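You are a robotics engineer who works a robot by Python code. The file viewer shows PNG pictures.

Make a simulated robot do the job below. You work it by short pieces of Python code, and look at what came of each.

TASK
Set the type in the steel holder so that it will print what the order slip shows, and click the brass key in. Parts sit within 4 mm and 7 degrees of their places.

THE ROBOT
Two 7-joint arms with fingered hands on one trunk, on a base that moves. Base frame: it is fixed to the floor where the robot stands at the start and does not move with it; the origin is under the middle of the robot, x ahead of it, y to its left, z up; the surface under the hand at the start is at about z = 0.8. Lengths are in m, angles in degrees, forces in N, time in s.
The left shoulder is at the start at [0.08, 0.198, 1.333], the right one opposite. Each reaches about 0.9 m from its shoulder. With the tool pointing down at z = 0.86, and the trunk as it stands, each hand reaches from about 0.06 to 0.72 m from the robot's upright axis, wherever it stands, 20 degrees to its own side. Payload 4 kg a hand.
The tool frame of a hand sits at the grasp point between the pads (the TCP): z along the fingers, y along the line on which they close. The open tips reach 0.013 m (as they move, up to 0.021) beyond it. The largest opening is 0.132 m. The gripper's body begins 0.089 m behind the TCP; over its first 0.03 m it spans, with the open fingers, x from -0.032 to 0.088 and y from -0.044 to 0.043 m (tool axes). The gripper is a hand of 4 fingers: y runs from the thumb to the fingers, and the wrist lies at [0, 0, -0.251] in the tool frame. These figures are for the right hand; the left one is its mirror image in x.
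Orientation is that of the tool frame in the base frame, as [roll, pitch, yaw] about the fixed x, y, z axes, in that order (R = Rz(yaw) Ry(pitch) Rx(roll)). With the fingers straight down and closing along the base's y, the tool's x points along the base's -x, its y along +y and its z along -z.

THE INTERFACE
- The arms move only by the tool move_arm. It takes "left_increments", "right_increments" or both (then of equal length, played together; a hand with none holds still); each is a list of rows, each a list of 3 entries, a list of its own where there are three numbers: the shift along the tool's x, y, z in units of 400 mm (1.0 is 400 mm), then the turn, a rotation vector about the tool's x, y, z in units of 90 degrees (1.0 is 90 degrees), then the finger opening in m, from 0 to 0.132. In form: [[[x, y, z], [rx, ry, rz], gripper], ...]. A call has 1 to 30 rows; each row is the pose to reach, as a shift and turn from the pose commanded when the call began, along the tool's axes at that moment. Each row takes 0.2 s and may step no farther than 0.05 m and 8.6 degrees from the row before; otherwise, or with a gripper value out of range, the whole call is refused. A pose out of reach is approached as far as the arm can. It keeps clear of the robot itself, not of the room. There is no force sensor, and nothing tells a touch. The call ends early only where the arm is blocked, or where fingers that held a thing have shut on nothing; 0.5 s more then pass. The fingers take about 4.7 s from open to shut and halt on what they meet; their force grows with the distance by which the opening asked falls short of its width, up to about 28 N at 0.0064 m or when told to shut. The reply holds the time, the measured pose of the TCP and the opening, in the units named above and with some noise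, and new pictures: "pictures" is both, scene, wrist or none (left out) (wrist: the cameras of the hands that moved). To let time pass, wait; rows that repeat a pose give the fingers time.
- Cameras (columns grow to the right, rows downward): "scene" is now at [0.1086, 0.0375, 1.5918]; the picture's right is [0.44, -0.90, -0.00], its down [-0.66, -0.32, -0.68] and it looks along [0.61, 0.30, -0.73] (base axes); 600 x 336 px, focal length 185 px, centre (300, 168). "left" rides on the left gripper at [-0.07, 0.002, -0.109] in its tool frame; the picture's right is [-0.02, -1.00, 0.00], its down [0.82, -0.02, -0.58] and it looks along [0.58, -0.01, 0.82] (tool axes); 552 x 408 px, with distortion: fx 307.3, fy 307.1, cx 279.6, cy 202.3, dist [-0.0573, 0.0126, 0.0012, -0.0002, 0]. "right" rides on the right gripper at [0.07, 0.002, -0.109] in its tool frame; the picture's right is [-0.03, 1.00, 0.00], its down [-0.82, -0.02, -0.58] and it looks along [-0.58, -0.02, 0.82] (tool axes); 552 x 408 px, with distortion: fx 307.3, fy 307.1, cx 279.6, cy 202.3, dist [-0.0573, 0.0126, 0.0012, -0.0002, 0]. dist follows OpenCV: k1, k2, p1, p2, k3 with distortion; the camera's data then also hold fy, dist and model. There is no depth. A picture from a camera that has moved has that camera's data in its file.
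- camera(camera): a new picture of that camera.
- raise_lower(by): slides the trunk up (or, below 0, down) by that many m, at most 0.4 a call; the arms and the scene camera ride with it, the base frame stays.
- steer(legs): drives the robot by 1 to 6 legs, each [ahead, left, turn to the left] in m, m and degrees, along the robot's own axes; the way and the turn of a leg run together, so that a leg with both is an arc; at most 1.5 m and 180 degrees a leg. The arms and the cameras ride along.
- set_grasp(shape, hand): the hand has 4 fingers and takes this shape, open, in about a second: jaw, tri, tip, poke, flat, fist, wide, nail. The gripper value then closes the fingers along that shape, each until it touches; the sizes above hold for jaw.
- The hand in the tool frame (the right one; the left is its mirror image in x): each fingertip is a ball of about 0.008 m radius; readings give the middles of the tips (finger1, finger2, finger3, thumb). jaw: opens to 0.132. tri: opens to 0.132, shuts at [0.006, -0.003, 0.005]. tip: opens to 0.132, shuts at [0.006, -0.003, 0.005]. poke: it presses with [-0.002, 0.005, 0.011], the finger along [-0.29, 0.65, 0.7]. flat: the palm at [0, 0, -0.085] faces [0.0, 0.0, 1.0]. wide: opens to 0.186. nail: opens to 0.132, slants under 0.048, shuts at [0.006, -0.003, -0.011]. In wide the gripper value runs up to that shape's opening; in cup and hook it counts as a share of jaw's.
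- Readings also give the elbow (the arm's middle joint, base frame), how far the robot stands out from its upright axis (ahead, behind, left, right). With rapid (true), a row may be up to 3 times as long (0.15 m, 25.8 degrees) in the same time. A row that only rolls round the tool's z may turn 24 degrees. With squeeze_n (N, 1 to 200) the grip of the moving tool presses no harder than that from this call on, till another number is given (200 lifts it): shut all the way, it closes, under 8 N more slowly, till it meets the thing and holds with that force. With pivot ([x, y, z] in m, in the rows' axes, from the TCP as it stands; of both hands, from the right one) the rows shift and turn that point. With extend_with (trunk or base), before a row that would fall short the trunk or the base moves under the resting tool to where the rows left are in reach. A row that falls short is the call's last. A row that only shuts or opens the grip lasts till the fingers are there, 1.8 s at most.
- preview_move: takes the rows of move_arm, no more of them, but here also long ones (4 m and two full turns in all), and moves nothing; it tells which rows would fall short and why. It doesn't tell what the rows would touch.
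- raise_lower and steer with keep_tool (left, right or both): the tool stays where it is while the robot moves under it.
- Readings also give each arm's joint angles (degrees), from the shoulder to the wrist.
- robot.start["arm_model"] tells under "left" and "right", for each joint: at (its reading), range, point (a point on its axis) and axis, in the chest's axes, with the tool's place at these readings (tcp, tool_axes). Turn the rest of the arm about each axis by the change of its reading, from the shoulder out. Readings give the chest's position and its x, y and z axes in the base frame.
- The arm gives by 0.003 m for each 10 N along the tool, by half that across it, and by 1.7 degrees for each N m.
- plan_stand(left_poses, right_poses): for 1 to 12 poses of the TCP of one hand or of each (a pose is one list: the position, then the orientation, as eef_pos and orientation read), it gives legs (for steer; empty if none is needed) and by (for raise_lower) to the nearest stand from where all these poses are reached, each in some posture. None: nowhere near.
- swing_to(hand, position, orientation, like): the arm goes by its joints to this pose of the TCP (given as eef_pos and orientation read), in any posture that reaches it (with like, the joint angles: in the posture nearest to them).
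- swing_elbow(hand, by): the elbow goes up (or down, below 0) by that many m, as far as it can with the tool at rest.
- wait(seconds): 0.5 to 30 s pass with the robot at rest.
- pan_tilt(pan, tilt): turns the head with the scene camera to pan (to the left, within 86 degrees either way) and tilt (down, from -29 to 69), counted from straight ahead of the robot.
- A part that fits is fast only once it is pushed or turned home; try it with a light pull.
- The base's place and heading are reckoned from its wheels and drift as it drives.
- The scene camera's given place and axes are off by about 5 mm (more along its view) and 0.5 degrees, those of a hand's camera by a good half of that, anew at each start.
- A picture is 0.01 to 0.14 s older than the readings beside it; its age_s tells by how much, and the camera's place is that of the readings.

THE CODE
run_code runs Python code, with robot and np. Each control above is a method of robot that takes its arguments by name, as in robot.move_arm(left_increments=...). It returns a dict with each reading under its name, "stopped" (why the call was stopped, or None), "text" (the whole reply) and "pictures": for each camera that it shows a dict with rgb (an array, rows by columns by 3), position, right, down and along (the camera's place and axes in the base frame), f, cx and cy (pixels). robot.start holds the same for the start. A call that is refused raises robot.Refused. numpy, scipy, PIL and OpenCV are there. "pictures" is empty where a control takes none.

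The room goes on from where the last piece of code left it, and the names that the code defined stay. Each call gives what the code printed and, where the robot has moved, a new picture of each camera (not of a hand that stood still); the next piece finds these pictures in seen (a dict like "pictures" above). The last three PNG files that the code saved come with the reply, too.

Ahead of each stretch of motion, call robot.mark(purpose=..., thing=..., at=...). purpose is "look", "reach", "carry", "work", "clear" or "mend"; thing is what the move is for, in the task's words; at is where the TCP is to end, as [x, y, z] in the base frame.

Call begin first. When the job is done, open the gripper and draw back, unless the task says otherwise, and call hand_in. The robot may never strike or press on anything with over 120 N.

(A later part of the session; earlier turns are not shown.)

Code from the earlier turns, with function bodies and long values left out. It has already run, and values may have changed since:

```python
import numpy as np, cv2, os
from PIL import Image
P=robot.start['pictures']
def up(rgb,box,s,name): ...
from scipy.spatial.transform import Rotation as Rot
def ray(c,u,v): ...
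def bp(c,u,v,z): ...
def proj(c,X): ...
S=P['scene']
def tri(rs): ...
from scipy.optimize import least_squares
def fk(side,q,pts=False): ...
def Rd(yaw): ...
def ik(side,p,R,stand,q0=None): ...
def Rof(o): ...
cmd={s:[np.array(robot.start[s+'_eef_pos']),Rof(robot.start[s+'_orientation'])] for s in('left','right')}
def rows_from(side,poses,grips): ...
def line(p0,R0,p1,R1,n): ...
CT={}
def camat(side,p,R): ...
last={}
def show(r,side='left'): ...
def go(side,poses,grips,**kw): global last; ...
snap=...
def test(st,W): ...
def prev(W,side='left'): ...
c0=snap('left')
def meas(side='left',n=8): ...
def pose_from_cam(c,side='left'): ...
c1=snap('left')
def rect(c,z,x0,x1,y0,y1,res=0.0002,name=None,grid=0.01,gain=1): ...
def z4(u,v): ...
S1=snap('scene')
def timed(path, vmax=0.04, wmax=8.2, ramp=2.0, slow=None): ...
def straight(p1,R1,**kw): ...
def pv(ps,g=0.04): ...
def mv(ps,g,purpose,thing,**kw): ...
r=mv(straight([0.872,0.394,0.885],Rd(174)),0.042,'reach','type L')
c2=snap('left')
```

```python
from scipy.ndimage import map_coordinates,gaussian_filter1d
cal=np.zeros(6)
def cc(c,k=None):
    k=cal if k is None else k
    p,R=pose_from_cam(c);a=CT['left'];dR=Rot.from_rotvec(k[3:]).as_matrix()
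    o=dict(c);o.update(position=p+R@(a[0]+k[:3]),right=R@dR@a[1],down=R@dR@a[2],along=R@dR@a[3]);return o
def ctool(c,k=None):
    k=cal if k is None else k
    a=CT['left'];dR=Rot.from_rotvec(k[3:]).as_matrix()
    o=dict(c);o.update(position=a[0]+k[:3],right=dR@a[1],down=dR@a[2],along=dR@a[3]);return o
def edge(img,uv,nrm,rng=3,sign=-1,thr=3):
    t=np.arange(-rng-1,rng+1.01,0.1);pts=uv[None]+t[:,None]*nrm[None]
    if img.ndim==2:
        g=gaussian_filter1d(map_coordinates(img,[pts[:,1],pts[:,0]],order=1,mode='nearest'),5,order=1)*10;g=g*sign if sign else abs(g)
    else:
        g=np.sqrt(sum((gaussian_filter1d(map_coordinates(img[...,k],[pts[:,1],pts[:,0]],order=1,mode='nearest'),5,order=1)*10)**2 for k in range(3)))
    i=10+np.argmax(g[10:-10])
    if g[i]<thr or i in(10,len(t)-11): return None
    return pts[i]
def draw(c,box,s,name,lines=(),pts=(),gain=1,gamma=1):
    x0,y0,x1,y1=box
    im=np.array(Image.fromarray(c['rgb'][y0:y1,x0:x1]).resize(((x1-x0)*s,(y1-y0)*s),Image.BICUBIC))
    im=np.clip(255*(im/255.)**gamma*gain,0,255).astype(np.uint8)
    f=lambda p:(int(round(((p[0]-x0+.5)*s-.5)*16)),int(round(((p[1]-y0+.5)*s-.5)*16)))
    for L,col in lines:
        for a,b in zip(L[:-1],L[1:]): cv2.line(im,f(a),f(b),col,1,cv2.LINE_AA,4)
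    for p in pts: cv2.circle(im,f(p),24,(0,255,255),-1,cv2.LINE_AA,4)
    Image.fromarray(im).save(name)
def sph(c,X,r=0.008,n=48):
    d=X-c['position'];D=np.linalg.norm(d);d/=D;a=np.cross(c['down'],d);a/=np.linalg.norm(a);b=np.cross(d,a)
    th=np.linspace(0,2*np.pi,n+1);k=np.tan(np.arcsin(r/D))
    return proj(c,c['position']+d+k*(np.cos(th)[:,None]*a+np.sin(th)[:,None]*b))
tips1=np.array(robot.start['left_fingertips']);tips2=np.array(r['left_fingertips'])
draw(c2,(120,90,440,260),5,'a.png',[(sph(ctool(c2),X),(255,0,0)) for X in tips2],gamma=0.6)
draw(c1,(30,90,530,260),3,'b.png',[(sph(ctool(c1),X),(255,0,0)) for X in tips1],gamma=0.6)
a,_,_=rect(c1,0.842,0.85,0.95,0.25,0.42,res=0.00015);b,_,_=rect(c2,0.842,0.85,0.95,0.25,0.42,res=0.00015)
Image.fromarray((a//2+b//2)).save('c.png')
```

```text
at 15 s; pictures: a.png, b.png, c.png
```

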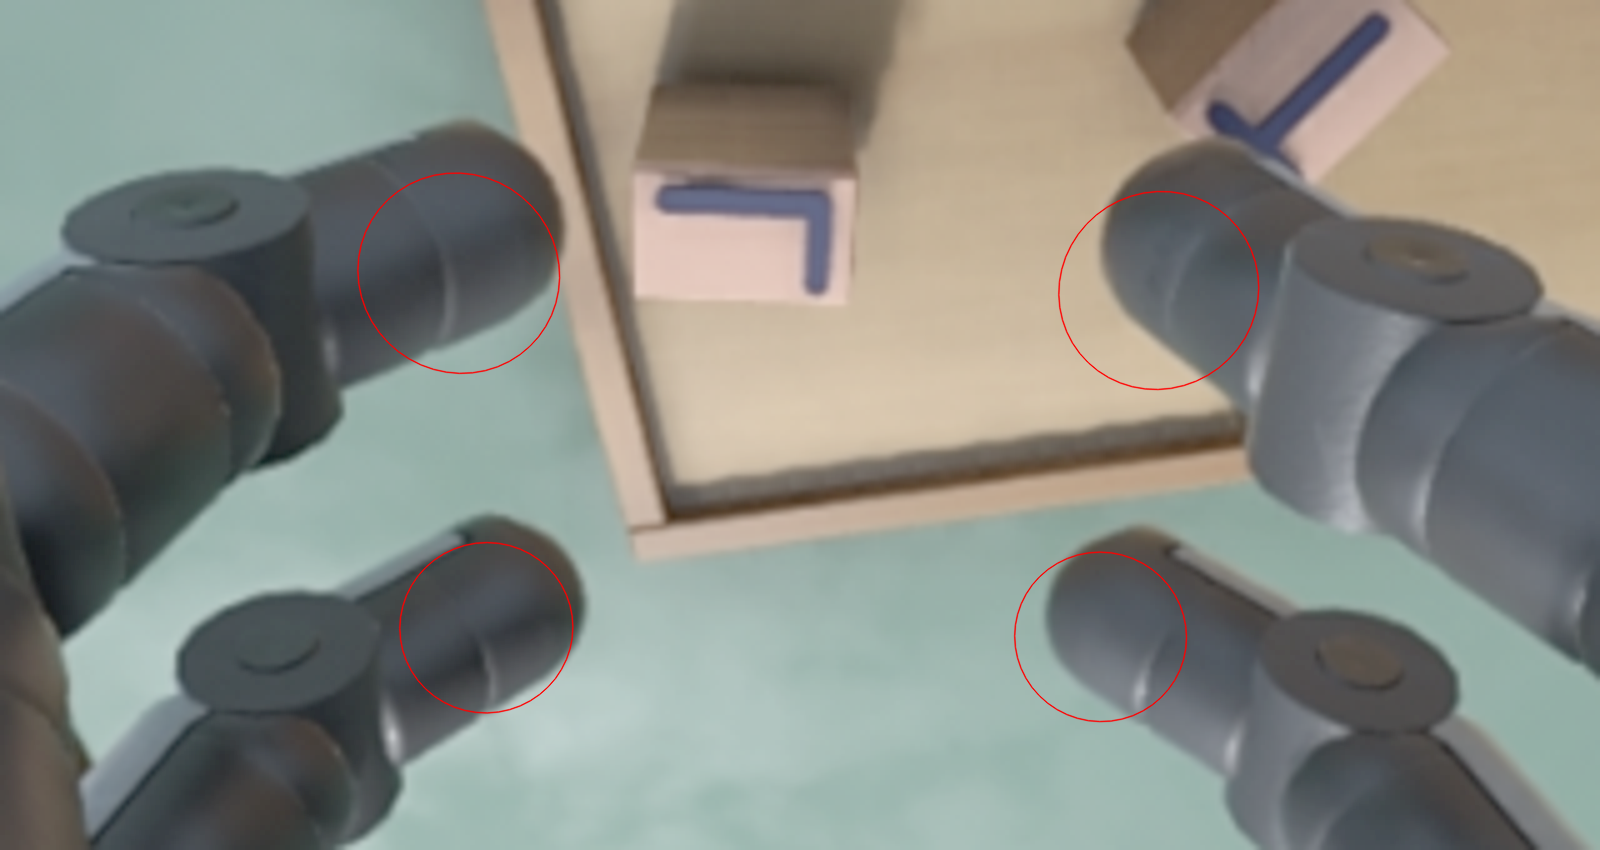

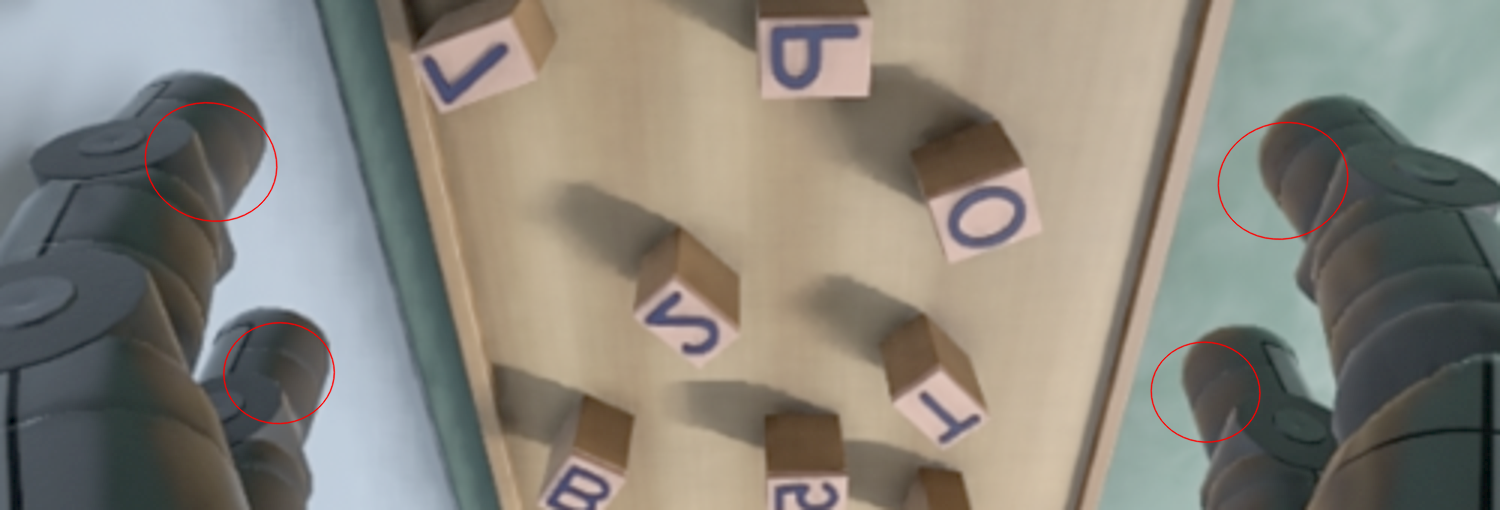

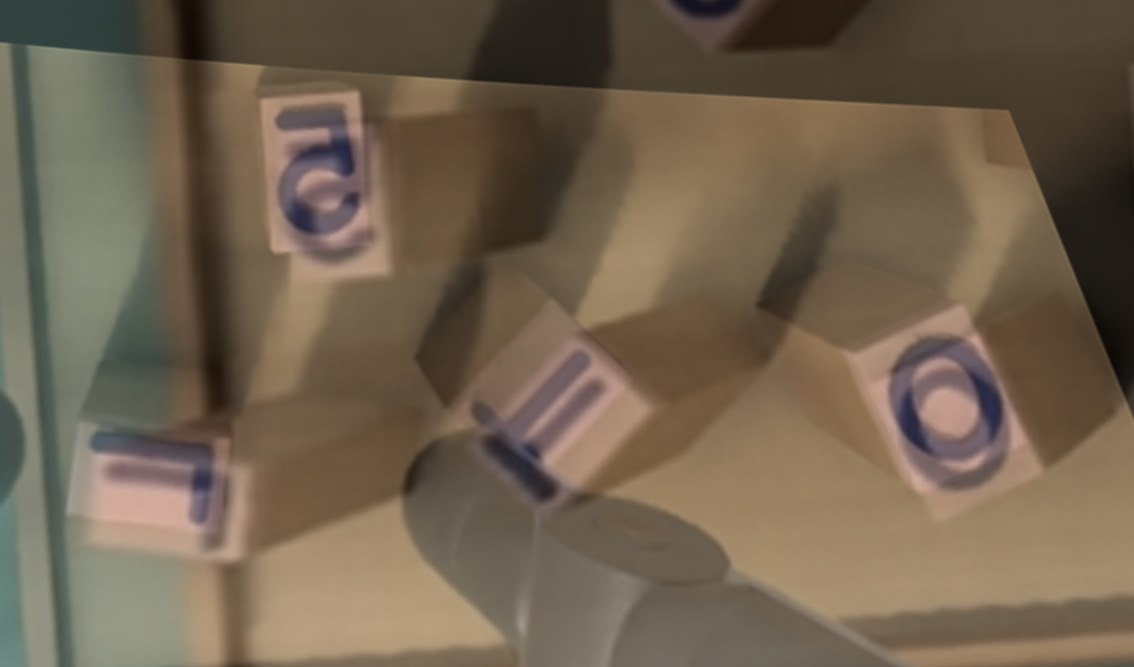

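```python
def nomtips(g): 
    h=g/2+0.008;return np.array([[-0.018,h,0.005],[0.018,h,0.005],[0.018,-h,0.005],[-0.018,-h,0.005]])
def tipedges(c,tips,k,rad,arcs):
    img=c['rgb'].astype(float).mean(2);out=[]
    for i,X in enumerate(tips):
        if arcs[i] is None: continue
        L=sph(ctool(c,k),X,rad,72);m=L[:-1].mean(0)
        for p in L[:-1]:
            n=(p-m)/np.linalg.norm(p-m);a=np.degrees(np.arctan2(-n[1],n[0]))
            if (a-arcs[i][0])%360<=arcs[i][1]-arcs[i][0]:
                e=edge(img,p,n,5,+1,6)
                if e is not None: out.append((X,e))
    return out
def undist(c,uv):
    K=np.array([[c['f'],0,c['cx']],[0,c['fy'],c['cy']],[0,0,1]])
    return cv2.undistortPoints(np.array(uv,float).reshape(-1,1,2),K,np.array(c['dist'])).reshape(-1,2)
def dirs(c,xy):
    d=c['along']+xy[:,:1]*c['right']+xy[:,1:]*c['down'];return d/np.linalg.norm(d,axis=1)[:,None]
def corners(x,y,th,w,d,z):
    u=np.array([np.cos(np.radians(th)),np.sin(np.radians(th)),0]);v=np.array([-u[1],u[0],0]);m=np.array([x,y,z])
    return np.array([m+u*d/2+v*w/2,m-u*d/2+v*w/2,m-u*d/2-v*w/2,m+u*d/2-v*w/2])
def quadedges(c,Q,rng=3,skip=(),img=None):
    if img is None: img=c['rgb'].astype(float)@[0.7,0,0.3]
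    out=[];m=proj(c,Q.mean(0))[0]
    for i in range(4):
        if i in skip: continue
        a,b=Q[i],Q[(i+1)%4];ab=proj(c,[a,b]);t=ab[1]-ab[0];n=np.array([t[1],-t[0]])/np.linalg.norm(t)
        if n@(ab.mean(0)-m)<0:n=-n
        for s in np.linspace(0.12,0.88,9):
            uv=proj(c,a+(b-a)*s)[0]
            if not(3<uv[0]<548 and 3<uv[1]<404): continue
            e=edge(img,uv,n,rng,-1,3)
            if e is not None: out.append((i,e))
    return out
def lineres(c,A,B,xy):
    n=np.cross(A-c['position'],B-c['position']);n/=np.linalg.norm(n,axis=-1,keepdims=True)
    return (dirs(c,xy)*n).sum(1)*307
def r1(u,v): return [1.05-v*0.0002,0.44-u*0.0002]
def r2(u,v): return [0.95-v*0.00015,0.42-u*0.00015]
init1={'L':r1(228,880)+[84,0.015],'O':r1(819,820)+[25,0.018],'T':r1(523,817)+[139,0.016],'2':r1(647,472)+[137,0.016],'7':r1(966,240)+[21,0.014],'B':r1(346,323)+[62,0.017],'P':r1(994,602)+[4,0.017],'5':r1(352,652)+[4,0.015]}
init2={'L':r2(150,474)+[84,0.015],'O':r2(947,395)+[25,0.018],'5':r2(316,172)+[4,0.015]}
def fitquad(c,v,z,d=0.023,skip=(),img=None):
    v=np.array(list(v)+[d])
    for rng in(3,2,2):
        E=quadedges(c,corners(*v,z),rng,skip,img);I=np.array([e[0] for e in E]);xy=undist(c,[e[1] for e in E])
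        def f(v):
            Q=corners(*v,z);return lineres(c,Q[I],Q[(I+1)%4],xy)
        s=least_squares(f,v,x_scale=[1e-3,1e-3,1,1e-3,1e-3],loss='soft_l1',f_scale=0.3);v=s.x
    return v,I,xy,np.std(s.fun)
OBS=[]
for c,ini in((c1,init1),(c2,init2)):
    for n,v in ini.items():
        v,I,xy,e=fitquad(c,v,0.842);print(n,v,len(I),round(e,2));OBS.append((c,n,I,xy))
k=np.array([0.004,0.002,0.002,0,0,0.]);rad=0.0085
arcs2=[(-50,100),(-40,110),(70,220),(80,230)];arcs1=[(-20,120),(-10,130),(50,190),(60,200)]
for it in range(3):
    TE=tipedges(c2,nomtips(0.0422),k,rad,arcs2)+tipedges(c1,nomtips(0.1319),k,rad,arcs1)
    TX=np.array([t[0] for t in TE]);Txy=undist(c1,[t[1] for t in TE])
    def tipres(k,rad):
        c=ctool(c1,k);D=TX-c['position'];n=np.linalg.norm(D,axis=1)
        return (np.arccos((dirs(c,Txy)*D).sum(1)/n)-np.arcsin(rad/n))*307
    s=least_squares(lambda v:np.r_[tipres(v[:6],v[6]),v[3:6]/0.005],np.r_[k,rad],x_scale=1e-3,loss='soft_l1');k=s.x[:6];rad=s.x[6]
    print(k,rad,len(TE),np.std(s.fun))
draw(c2,(120,90,440,260),5,'a.png',[(sph(ctool(c2,k),X,rad),(255,0,0)) for X in nomtips(0.0422)],gamma=0.6)
draw(c1,(30,90,530,260),3,'b.png',[(sph(ctool(c1,k),X,rad),(255,0,0)) for X in nomtips(0.1319)],gamma=0.6)
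```

```text
L [ 0.8746  0.3946 83.2677  0.015   0.0237] 36 0.15
O [ 0.8857  0.2765 25.1174  0.0186  0.023 ] 35 0.18
T [  0.8857   0.3362 135.8647   0.0166   0.024 ] 36 0.17
2 [  0.9557   0.3112 137.5861   0.0158   0.0234] 36 0.28
7 [ 1.0021  0.2467 22.0244  0.0139  0.024 ] 35 0.31
B [ 0.9857  0.3719 61.4543  0.0179  0.0244] 35 0.32
P [0.9296 0.2413 5.0551 0.017  0.0232] 36 0.27
5 [0.9197 0.3702 4.5219 0.0159 0.0229] 34 0.27
L [ 0.8791  0.3978 81.8756  0.0154  0.023 ] 35 0.21
O [ 0.9227  0.2106 24.0108 -0.134   0.0232] 2 0.0
5 [0.9242 0.3728 3.9198 0.0149 0.0233] 36 0.16
[ 0.0063  0.0031  0.0032  0.0068 -0.0084 -0.0028] 0.008128765985738796 230 0.4212923626406816
[ 0.0064  0.0031  0.0031  0.0067 -0.009  -0.0028] 0.008110212341530422 230 0.42432517860985497
[ 0.0064  0.0031  0.0031  0.0068 -0.0089 -0.0028] 0.008116719020540428 230 0.4217550598535343
at 15 s; pictures: a.png, b.png
```

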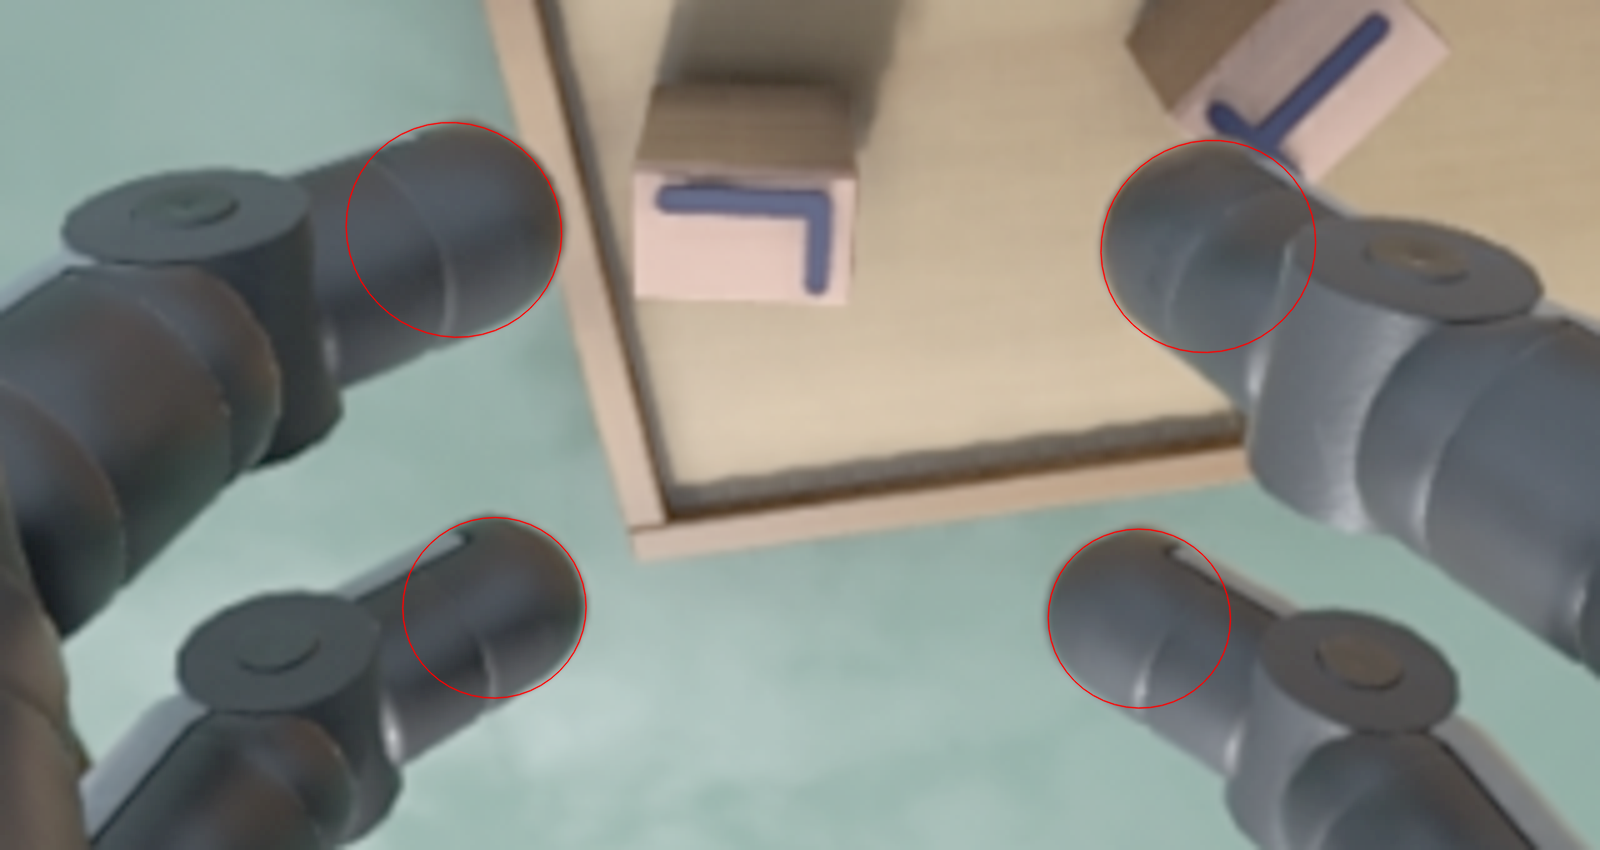

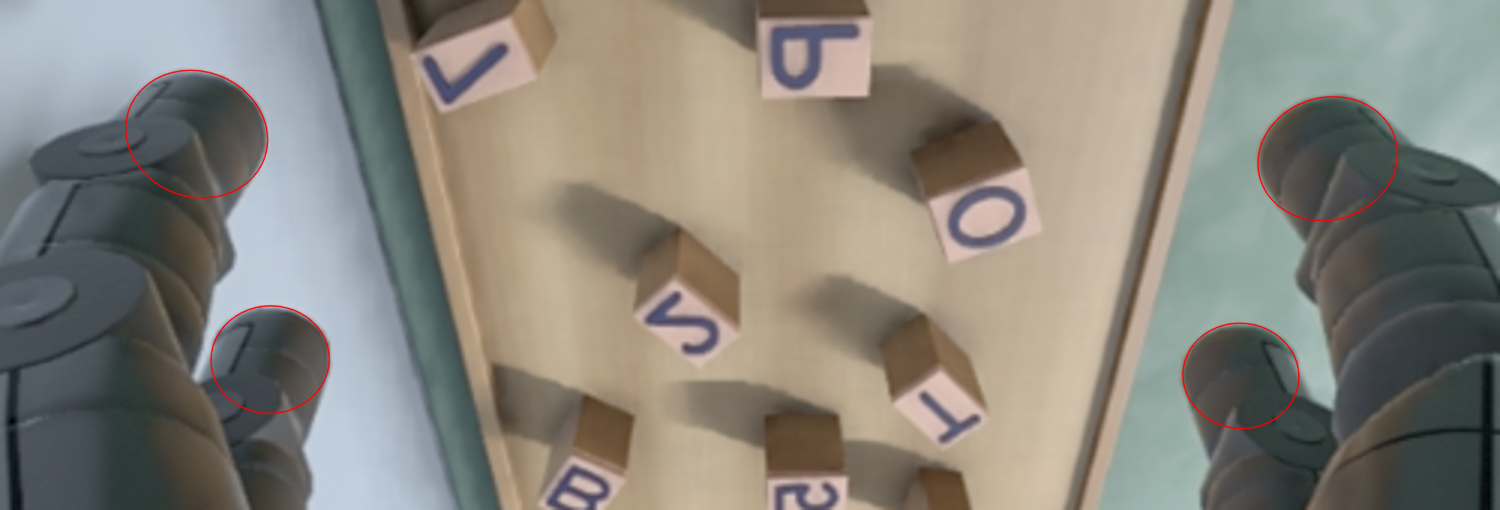

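```python
cal=k.copy()
OBS=[o for o in OBS if len(o[2])>10]
def cen(c,u,v,z): return list(bp(c,u,v,z)[:2])
for n,uv,th,w,sk in(('O',(500,99),25,0.0185,()),('T',(382,105),137,0.0166,(3,))):
    v,I,xy,e=fitquad(c2,cen(c2,*uv,0.842)+[th,w],0.842,skip=sk);print(n,v,len(I),e);OBS.append((c2,n,I,xy))
names=list(init1)
PC={n:np.array(init1[n]) for n in names};ZT=0.842;DD=0.023
def bundle():
    global cal,ZT,DD
    def f(v):
        out=[tipres(v[:6],v[6])*0.3,v[3:6]/0.005]
        cs={}
        for c,n,I,xy in OBS:
            if id(c) not in cs: cs[id(c)]=cc(c,v[:6])
            j=9+4*names.index(n);Q=corners(*v[j:j+4],v[8],v[7]);out.append(lineres(cs[id(c)],Q[I],Q[(I+1)%4],xy))
        return np.concatenate(out)
    v0=np.r_[cal,rad,ZT,DD,np.concatenate([PC[n] for n in names])]
    s=least_squares(f,v0,x_scale=[1e-3]*9+[1e-3,1e-3,1,1e-3]*len(names),loss='soft_l1',f_scale=0.5);v=s.x
    cal=v[:6];ZT=v[7];DD=v[8]
    for i,n in enumerate(names): PC[n]=v[9+4*i:13+4*i];print(n,PC[n])
    print('cal',cal,'rad',v[6],'ZT',ZT,'D',DD,'rms',np.std(s.fun[len(TX):]),np.std(tipres(cal,v[6])))
bundle()
def boxlines(c,v,d,zt,zb,col=(255,0,0)):
    T=corners(*v[:4],d,zt);B=corners(*v[:4],d,zb)
    return [(proj(c,np.r_[T,T[:1]]),col),(proj(c,np.r_[B,B[:1]]),(0,255,0))]+[(proj(c,[a,b]),(0,255,0)) for a,b in zip(T,B)]
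draw(c1,(150,60,400,300),5,'a.png',sum([boxlines(cc(c1),PC[n],DD,ZT,ZT-0.034) for n in names],[]))
draw(c2,(230,0,540,170),5,'b.png',sum([boxlines(cc(c2),PC[n],DD,ZT,ZT-0.034) for n in 'LOT5'],[]))
ct=ctool(c2)
for u,v,x in [(156.5,131.5,-0.028),(403,141.5,-0.028),(79,181,-0.029)]:
    p,d=ray(ct,u,v);print(p+d*(x-p[0])/d[0])
```

```text
O [ 0.7852  0.3855 25.4303  0.3012 -0.075 ] 9 0.17041988280061682
T [  0.8838   0.3324 136.741    0.0366   0.0238] 12 0.2147024487034235
L [ 0.8742  0.3999 82.4653  0.0153]
O [ 0.8864  0.2814 26.1553  0.0191]
T [  0.886    0.3415 137.2077   0.0169]
2 [  0.9562   0.3164 137.805    0.0157]
7 [ 1.0028  0.2521 22.1218  0.0139]
B [ 0.9855  0.3767 61.7217  0.0179]
P [0.9307 0.2464 5.4553 0.017 ]
5 [0.9194 0.3753 4.4514 0.015 ]
cal [ 0.0052  0.0039  0.0036  0.0112  0.0004 -0.0077] rad 0.008108491550561698 ZT 0.8387255506356643 D 0.023300325057463173 rms 0.3688599326962149 0.5304714901849794
[-0.028   0.0415 -0.0155]
[-0.028  -0.0351 -0.0186]
[-0.029  0.049 -0.047]
at 15 s; pictures: a.png, b.png
```

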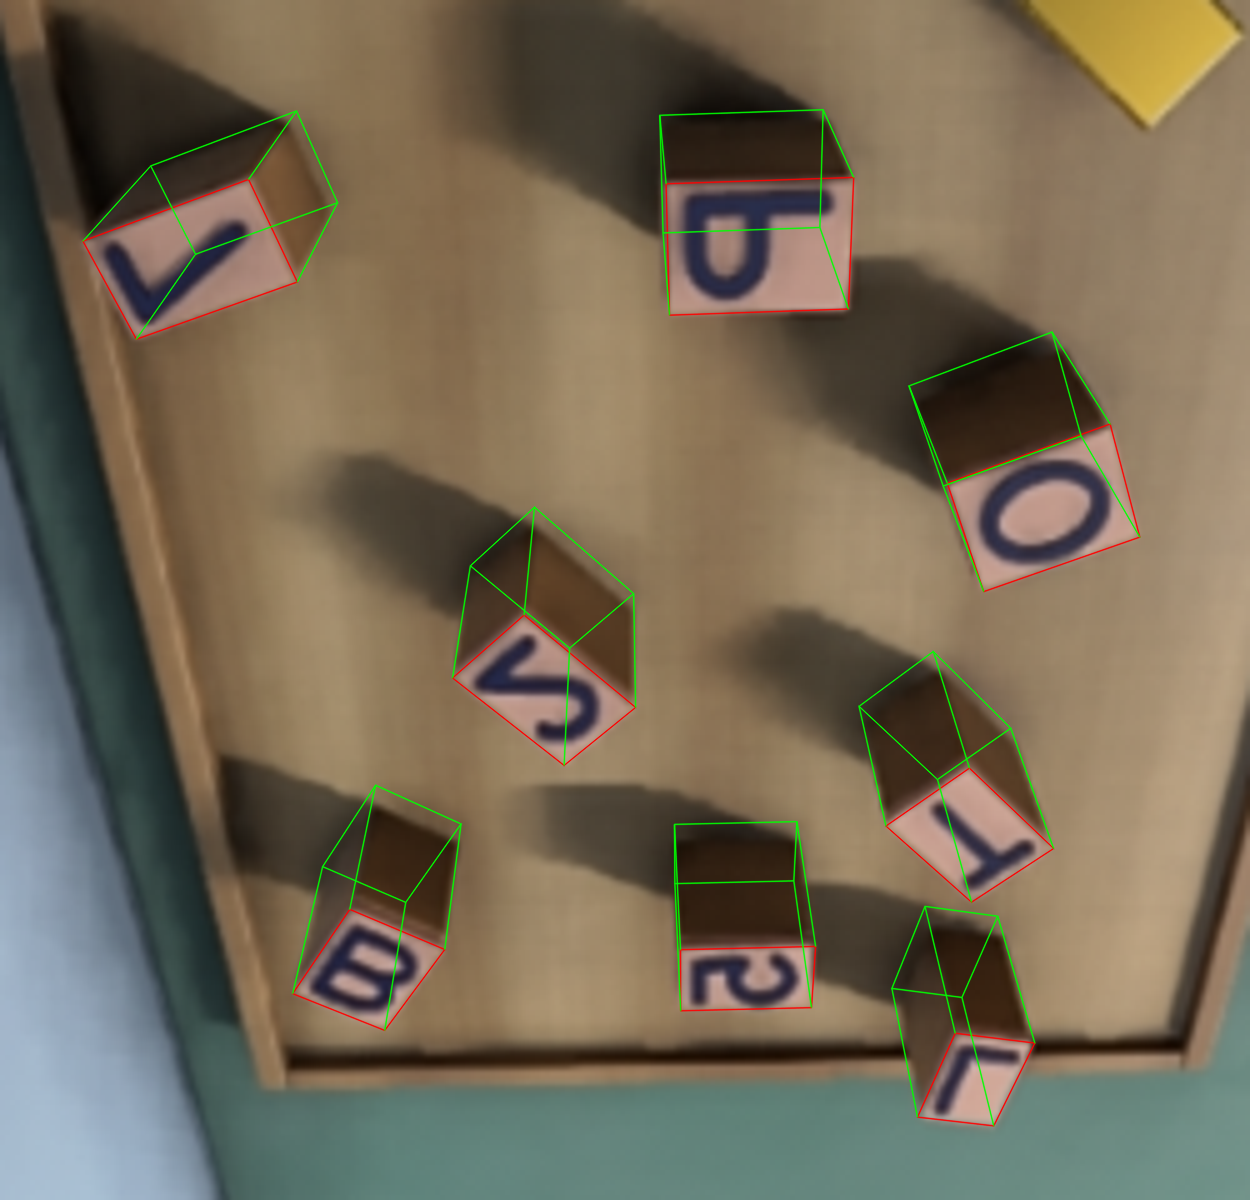

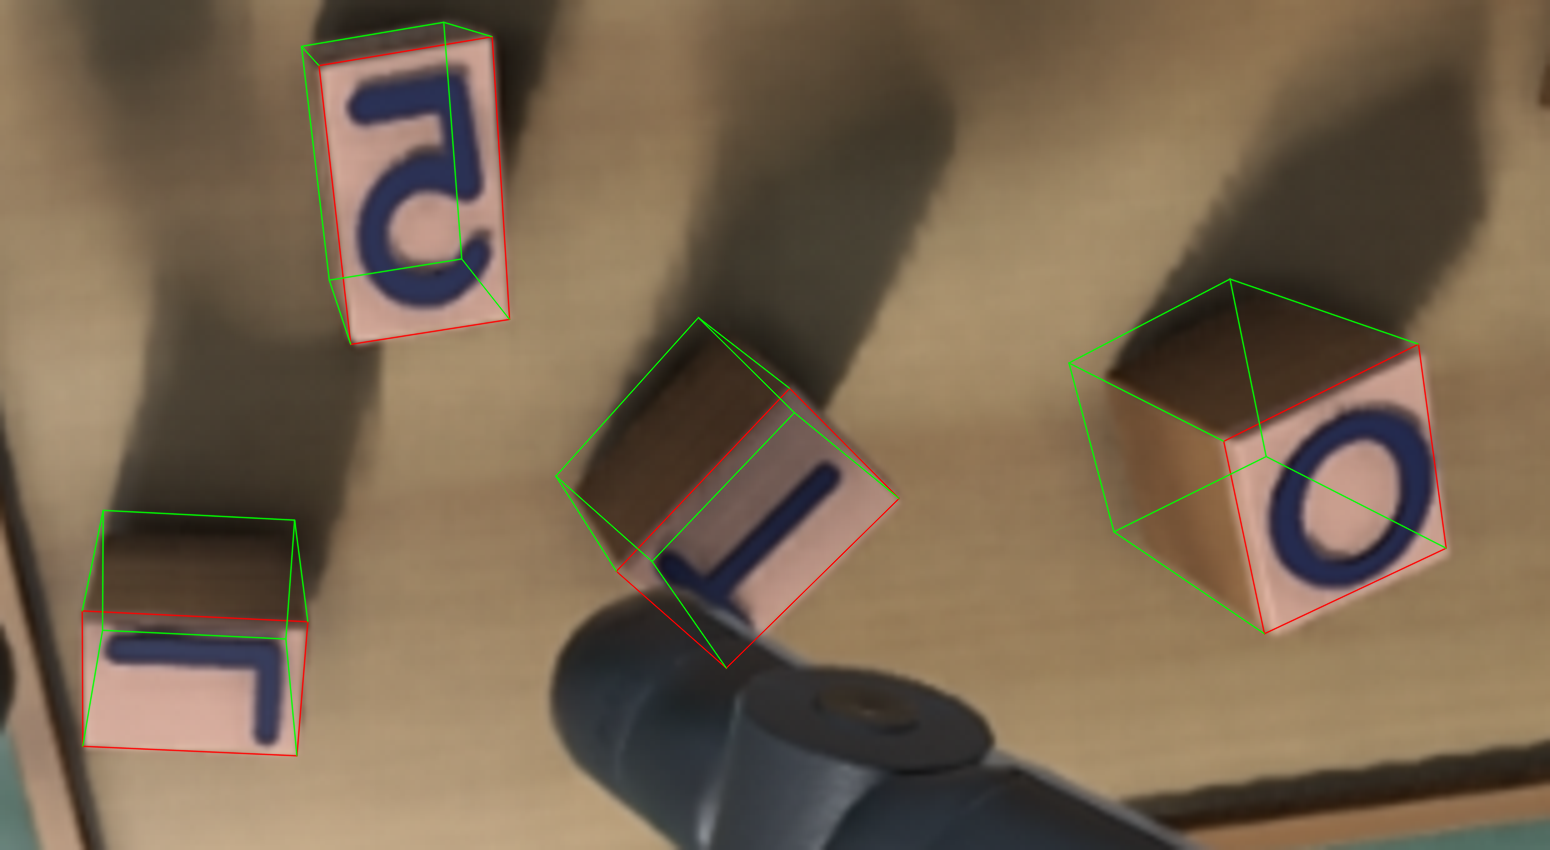

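```python
OBS=OBS[:-2]
def addobs(c,n,skip=(),rng=2):
    E=quadedges(cc(c),corners(*PC[n],DD,ZT),rng,skip);I=np.array([e[0] for e in E]);OBS.append((c,n,I,undist(c,[e[1] for e in E])))
addobs(c2,'O');addobs(c2,'T',(3,))
bundle()
def zat(c,uv,XY):
    p,d=ray(c,*uv);t=(np.array(XY[:2])-p[:2])@d[:2]/(d[:2]@d[:2]);return (p+d*t)[2]
def px(box,s,u,v): return box[0]+(u+.5)/s-.5,box[1]+(v+.5)/s-.5
def botz(c,n,i):
    Q=corners(*PC[n],DD,ZT-0.029);E=[]
    a,b=Q[i],Q[(i+1)%4];img=c['rgb'].astype(float);zs=[]
    for s in np.linspace(.2,.8,7):
        X=a+(b-a)*s;uv=proj(cc(c),[X,X-[0,0,.002]]);nn=uv[1]-uv[0];e=edge(img,uv[0],nn/np.linalg.norm(nn),3,0,2)
        if e is not None: zs.append(zat(cc(c),e,X))
    return np.median(zs) if zs else None
print([botz(c1,'B',1),botz(c1,'5',2),botz(c1,'2',0),botz(c1,'T',0),botz(c2,'L',2),botz(c2,'O',0)])
C0=cc(c0);CL=cc(P['left']);C2=cc(c2)
b0=lambda u,v:px((220,260),8,u,v)
print('near-left',tri([ray(C0,*b0(458,757)),ray(CL,218,45.5)]))
print('near-right',tri([ray(C0,*b0(957,387)),ray(CL,414.5,37.5)]))
print('far-left',tri([ray(C0,*b0(166,643)),ray(C2,271.5,375.5)]))
print('KEY',tri([ray(C0,*b0(488,669)),ray(CL,255.7,22.7)]))
for z in(0.826,0.83):
    X=bp(C0,*b0(957,387),z);print(X,zat(C0,b0(930,232),X))
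    X=bp(C0,*b0(425,667),z);print(X,zat(C0,b0(425,622),X))
rect(C0,0.828,0.49,0.61,0.24,0.45,name='a.png');rect(CL,0.828,0.49,0.61,0.24,0.45,name='b.png');rect(C2,0.828,0.49,0.61,0.24,0.45,name='c.png')
```

```text
L [ 0.8741  0.3999 82.6186  0.0153]
O [ 0.8861  0.2814 25.7117  0.0194]
T [  0.886    0.3414 136.8233   0.0172]
2 [  0.9562   0.3164 137.9272   0.0157]
7 [ 1.003   0.2521 22.2231  0.0139]
B [ 0.9854  0.3769 61.8503  0.018 ]
P [0.9308 0.2463 5.575  0.017 ]
5 [0.9195 0.3754 4.5559 0.015 ]
cal [ 0.005   0.0037  0.0034  0.0093  0.0011 -0.0093] rad 0.00809568056336165 ZT 0.8387827571489923 D 0.023323533982534176 rms 0.3807699684536961 0.6670255508585107
[np.float64(0.8102460535782088), np.float64(0.8057063954355286), np.float64(0.8104747939929398), np.float64(0.8100958364294375), np.float64(0.8129768912470184), np.float64(0.8093086526157196)]
near-left (array([0.4963, 0.4216, 0.8232]), [0.0032, 0.0032])
near-right (array([0.5095, 0.2522, 0.8226]), [0.0028, 0.0028])
far-left (array([0.5721, 0.4251, 0.8211]), [0.0005, 0.0005])
KEY (array([0.5148, 0.389 , 0.8228]), [0.0032, 0.0032])
[0.5104 0.2483 0.826 ] 0.7886371885444876
[0.5271 0.3908 0.826 ] 0.8153997268866717
[0.515  0.2449 0.83  ] 0.7931533270281985
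[0.5315 0.3853 0.83  ] 0.8195461615011586
at 15 s; pictures: a.png, b.png, c.png
```

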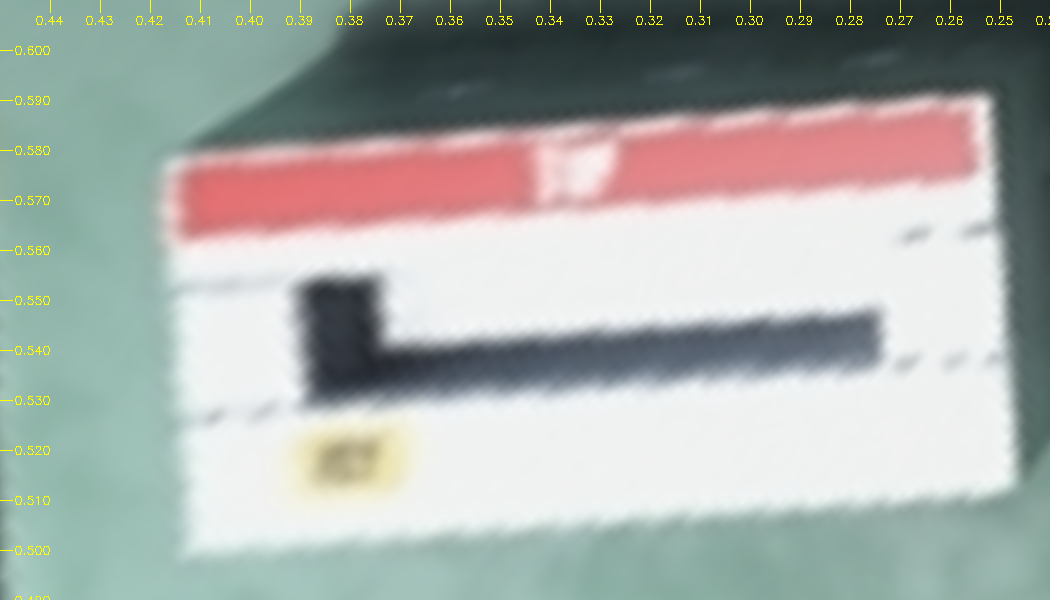

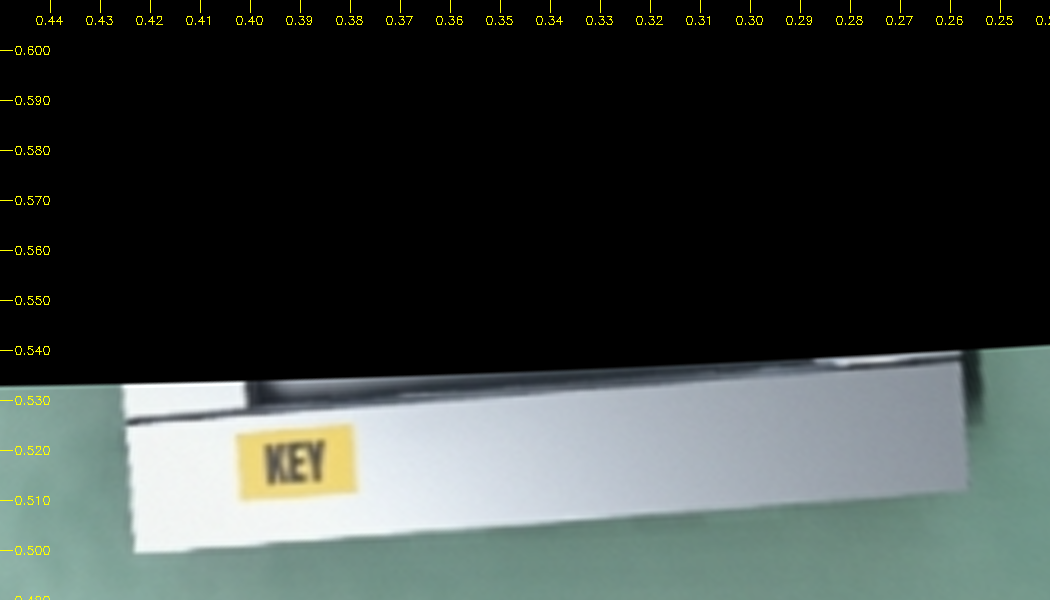

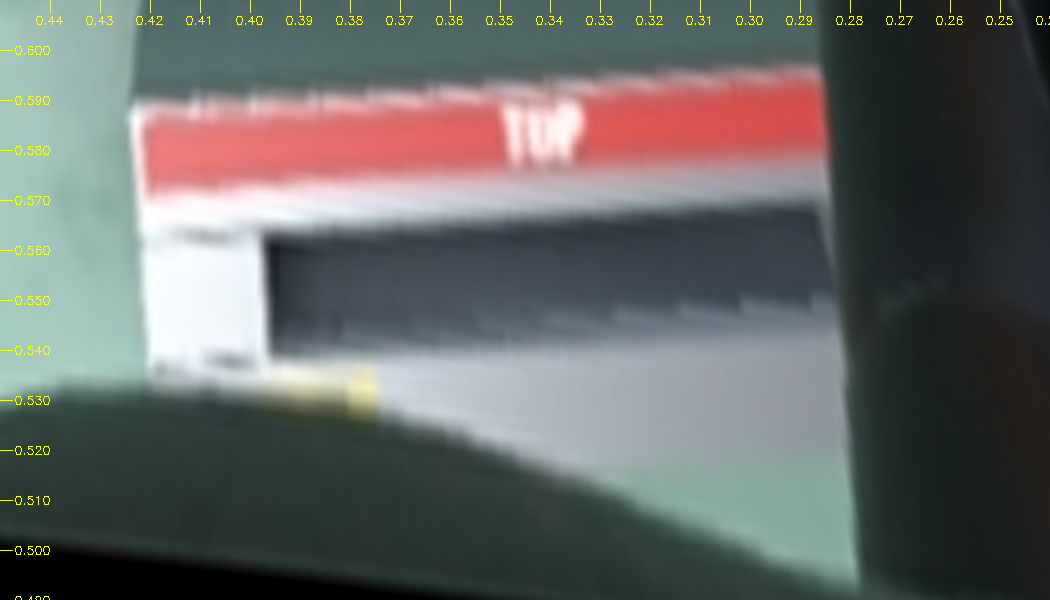

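```python
def sync(n=5):
    c=snap('left',n);cmd['left']=list(pose_from_cam(c));return c
def bez(pts):
    pts=np.array(pts,float)
    def f(s):
        q=pts
        while len(q)>1:q=q[:-1]*(1-s)+q[1:]*s
        return q[0]
    return f
def descend(p1,R1,**kw):
    p0,R0=cmd['left'];p1=np.array(p1,float);rv=Rot.from_matrix(R0.T@R1).as_rotvec();m=np.r_[p1[:2],p0[2]]
    b=bez([p0,m,(m+p1)/2,p1])
    return timed(lambda s:(b(s),R0@Rot.from_rotvec(rv*(1-(1-s)**3)).as_matrix()),**kw)
NEAR=np.array([-0.018,0,0.005]);FAR=np.array([0.018,0,0.005])
cmd['left']=list(pose_from_cam(c2))
R=Rd(PC['L'][2]+90);p=np.r_[PC['L'][:2],ZT-0.006]-R@NEAR;print(p)
r=mv(descend(p,R,vmax=0.014),0.036,'reach','type L')
c3=sync();print(cmd['left'][0],r['left_fingertips'])
draw(c3,(130,0,450,260),5,'a.png',boxlines(cc(c3),PC['L'],DD,ZT,ZT-0.029)+[(sph(ctool(c3),X,rad),(255,255,0)) for X in nomtips(0.036)],gamma=0.7)
```

```text
[0.8563 0.4022 0.8378]
t 17.2 stopped None left [0.8593 0.4041 0.8373] [180.0, 0.0, 172.3] gap 0.0358 q [71.3, -1.6, 54.6, 43.7, 40.3, -119.1, 103.4]
[0.8558 0.4031 0.8385] [[-0.0183, 0.0256, 0.0046], [0.0179, 0.0248, 0.0053], [0.0185, -0.0255, 0.0054], [-0.0182, -0.026, 0.0052]]
at 17 s; pictures: scene, left, a.png
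```

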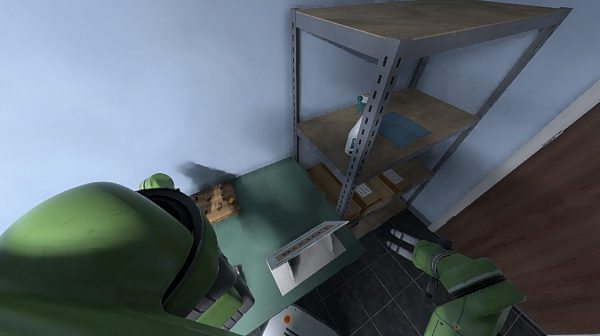

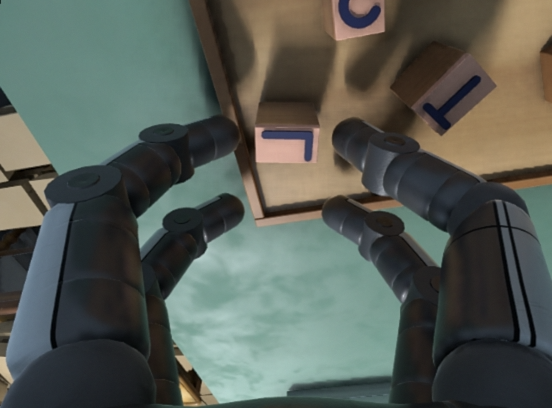

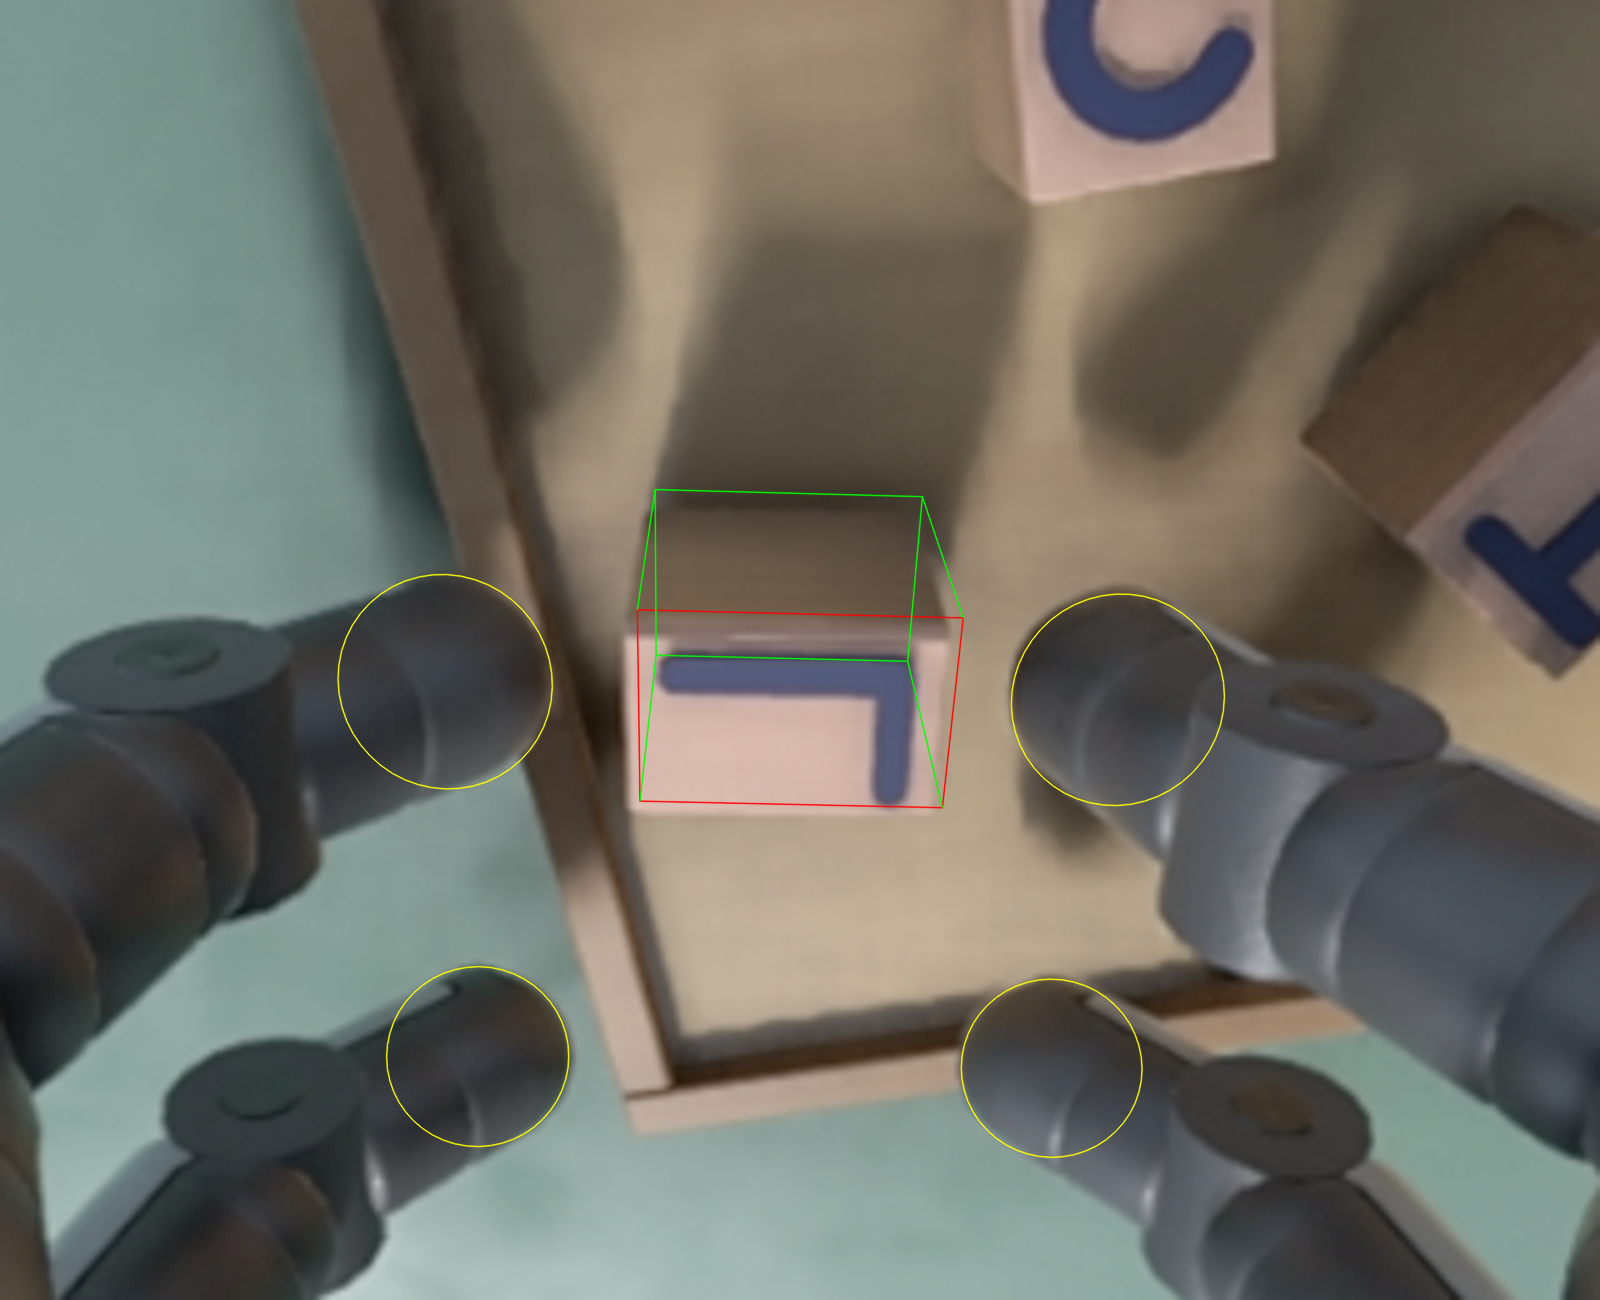

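```python
print(CT['left'])
for c in(c0,c1,c2,c3):
    p,R=pose_from_cam(c);print(p,Rot.from_matrix(R).as_euler('xyz',degrees=True))
for i in range(4):
    c=robot.camera(camera='left')['pictures']['left'];print(c['position'],c['along'],c['age_s'])
print(seen['left']['position'])
print(last['text'])
def inhand(c,w,pair=NEAR,z=-0.001,th=90,y=0,x=0):
    ct=ctool(c);v=[pair[0]+x,y,th,w]
    for rng in(6,3,2):
        Q=corners(*v[:4],DD,z);E=quadedges(ct,Q,rng);I=np.array([e[0] for e in E]);xy=undist(c,[e[1] for e in E])
        def f(u):
            Q=corners(*u[:4],DD,u[4]);return np.r_[lineres(ct,Q[I],Q[(I+1)%4],xy)]
        s=least_squares(f,np.r_[v[:4],z],x_scale=[1e-3,1e-3,1,1e-3,1e-3],loss='soft_l1',f_scale=0.3);v=s.x;z=v[4]
    return v,len(I),np.std(s.fun)
print(inhand(c3,0.0148))
```

```text
(array([-0.0709,  0.0013, -0.1095]), array([-0.0224, -0.9997,  0.0011]), array([ 0.8166, -0.0189, -0.5769]), array([ 0.5768, -0.012 ,  0.8168]))
[0.7994 0.0463 1.0096] [-179.9961   -0.0467  128.1545]
[0.9437 0.2496 0.9251] [-179.5712    0.0954   91.9091]
[0.873  0.3925 0.8855] [-179.6364   -0.0185  174.0288]
[0.8558 0.4031 0.8385] [179.9974  -0.1487 172.4104]
[0.9265 0.395  0.9478] [-0.5754  0.0646 -0.8153] 0.027
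[0.9265 0.395  0.9478] [-0.5754  0.0646 -0.8153] 0.027
[0.9265 0.395  0.9478] [-0.5754  0.0646 -0.8153] 0.027
[0.9265 0.395  0.9478] [-0.5754  0.0646 -0.8153] 0.027
[0.9265 0.395  0.9478]
t: 17.2
left_eef_pos: [0.8593, 0.4041, 0.8373]
left_orientation: [180.0, 0.0, 172.3]
left_finger_gap: 0.0358
left_shape: tip
left_fingertips: [[-0.0183, 0.0256, 0.0046], [0.0179, 0.0248, 0.0053], [0.0185, -0.0255, 0.0054], [-0.0182, -0.026, 0.0052]]
left_joint angles: [71.3, -1.6, 54.6, 43.7, 40.3, -119.1, 103.4]
left_elbow: [0.5667, 0.3001, 1.0906]
right_eef_pos: [0.3274, -0.2535, 1.054]
right_orientation: [-179.9, 34.9, 128.3]
right_finger_gap: 0.1316
right_shape: jaw
right_fingertips: [[0.0179, 0.0746, 0.0055], [-0.0179, 0.0739, 0.005], [-0.0186, -0.0745, 0.0042], [0.0172, -0.074, 0.0047]]
right_joint angles: [-1.7, -50.0, 65.8, 119.1, 135.6, 124.3, 47.6]
right_elbow: [0.0803, 0.045, 1.07]
left joints allow a turn about the tool's z of: [280.0, -70.0]
trunk travel left (down, up): [-0.741, 0.099]
robot x, y, heading: [0.2211, 0.1884, -51.9]
stands out: [0.448, 0.275, 0.708, 0.275]
chest position: [0.2198, 0.1931, 1.3304]
chest axes: [[0.6162, -0.7876, -0.0007], [0.7876, 0.6162, -0.0012], [0.0013, 0.0002, 1.0]]
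head pan, tilt: [25.8, 46.9]
(array([-0.0177,  0.0001, 89.3265,  0.0156, -0.0002]), 34, np.float64(0.6151001559037546))
at 17 s; pictures: none, as the robot has not moved
```

```python
RD={id(c0):([0.8007,0.0446,1.0094],[179.9,-0.1,128.0]),id(c1):([0.9428,0.2505,0.9253],[-179.7,0,91.7]),id(c2):([0.8738,0.3944,0.8851],[-179.7,0.2,173.9]),id(c3):([0.8593,0.4041,0.8373],[180,0,172.3])}
addobs(c3,'L',rng=7);addobs(c3,'T',rng=7);addobs(c3,'5',rng=7)
cal_save=cal.copy()
print('camera poses');bundle()
cc_cam=cc
def cc(c,k=None):
    k=cal if k is None else k
    p,R=c['tcp'];a=CT['left'];dR=Rot.from_rotvec(k[3:]).as_matrix()
    o=dict(c);o.update(position=p+R@(a[0]+k[:3]),right=R@dR@a[1],down=R@dR@a[2],along=R@dR@a[3]);return o
for c in(c0,c1,c2,c3): c['tcp']=(np.array(RD[id(c)][0]),Rof(RD[id(c)][1]))
print('readings');bundle()
def sync(n=4):
    c=snap('left',n);c['tcp']=(np.array(last['left_eef_pos']),Rof(last['left_orientation']));c['tips']=np.array(last['left_fingertips']);cmd['left']=[c['tcp'][0].copy(),c['tcp'][1].copy()];return c
def grip(g,purpose,thing,n=1,**kw):
    robot.mark(purpose=purpose,thing=thing,at=cmd['left'][0].tolist())
    r=go('left',[tuple(cmd['left'])]*n,g,**kw);print(r['left_fingertips']);return r
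r=grip(0.017,'reach','type L',squeeze_n=10)
c4=sync();v=inhand(c4,0.0148);print(v)
draw(c4,(180,60,400,250),6,'a.png',boxlines(ctool(c4),v[0],DD,v[0][4],v[0][4]+0.029),gamma=0.7)
```

```text
camera poses
L [ 0.8739  0.4006 83.0631  0.0155]
O [ 0.8865  0.2816 25.9307  0.0194]
T [  0.8863   0.3418 137.1878   0.0173]
2 [  0.9567   0.3171 138.0946   0.0159]
7 [ 1.0038  0.2525 22.3362  0.014 ]
B [ 0.9861  0.3784 62.0711  0.0181]
P [0.9313 0.2464 5.7492 0.0171]
5 [0.9198 0.3757 4.3318 0.015 ]
cal [ 0.0039  0.0027  0.003   0.0012  0.0061 -0.0099] rad 0.008009916963495007 ZT 0.8389244347591343 D 0.0234966513290906 rms 0.5142028989822743 1.1375193879309466
readings
L [ 0.8755  0.4018 82.7285  0.0149]
O [ 0.8856  0.2824 24.5786  0.0194]
T [  0.8867   0.3425 135.6093   0.0175]
2 [  0.9565   0.3173 137.4691   0.0158]
7 [ 1.0033  0.2524 21.5295  0.014 ]
B [ 0.9866  0.3772 61.2062  0.018 ]
P [0.93   0.2472 4.8565 0.0172]
5 [0.9206 0.3763 5.8692 0.0153]
cal [ 0.0072  0.0027  0.0027  0.0053 -0.0158 -0.0012] rad 0.008127305780625194 ZT 0.836214833584864 D 0.023365586469251135 rms 0.7799109682643098 0.4450362720093205
t 18.3 stopped None left [0.8593 0.404  0.8373] [180.0, 0.1, 172.3] gap 0.0197 q [71.3, -1.7, 54.6, 43.8, 40.3, -119.1, 103.4]
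[[-0.0178, 0.0182, 0.0036], [0.018, 0.0062, 0.0003], [0.0186, -0.0059, 0.0012], [-0.0176, -0.0167, 0.0052]]
(array([-0.0169,  0.0002, 89.3033,  0.0142, -0.0014]), 34, np.float64(0.14992362740718138))
at 18 s; pictures: scene, left, a.png
```

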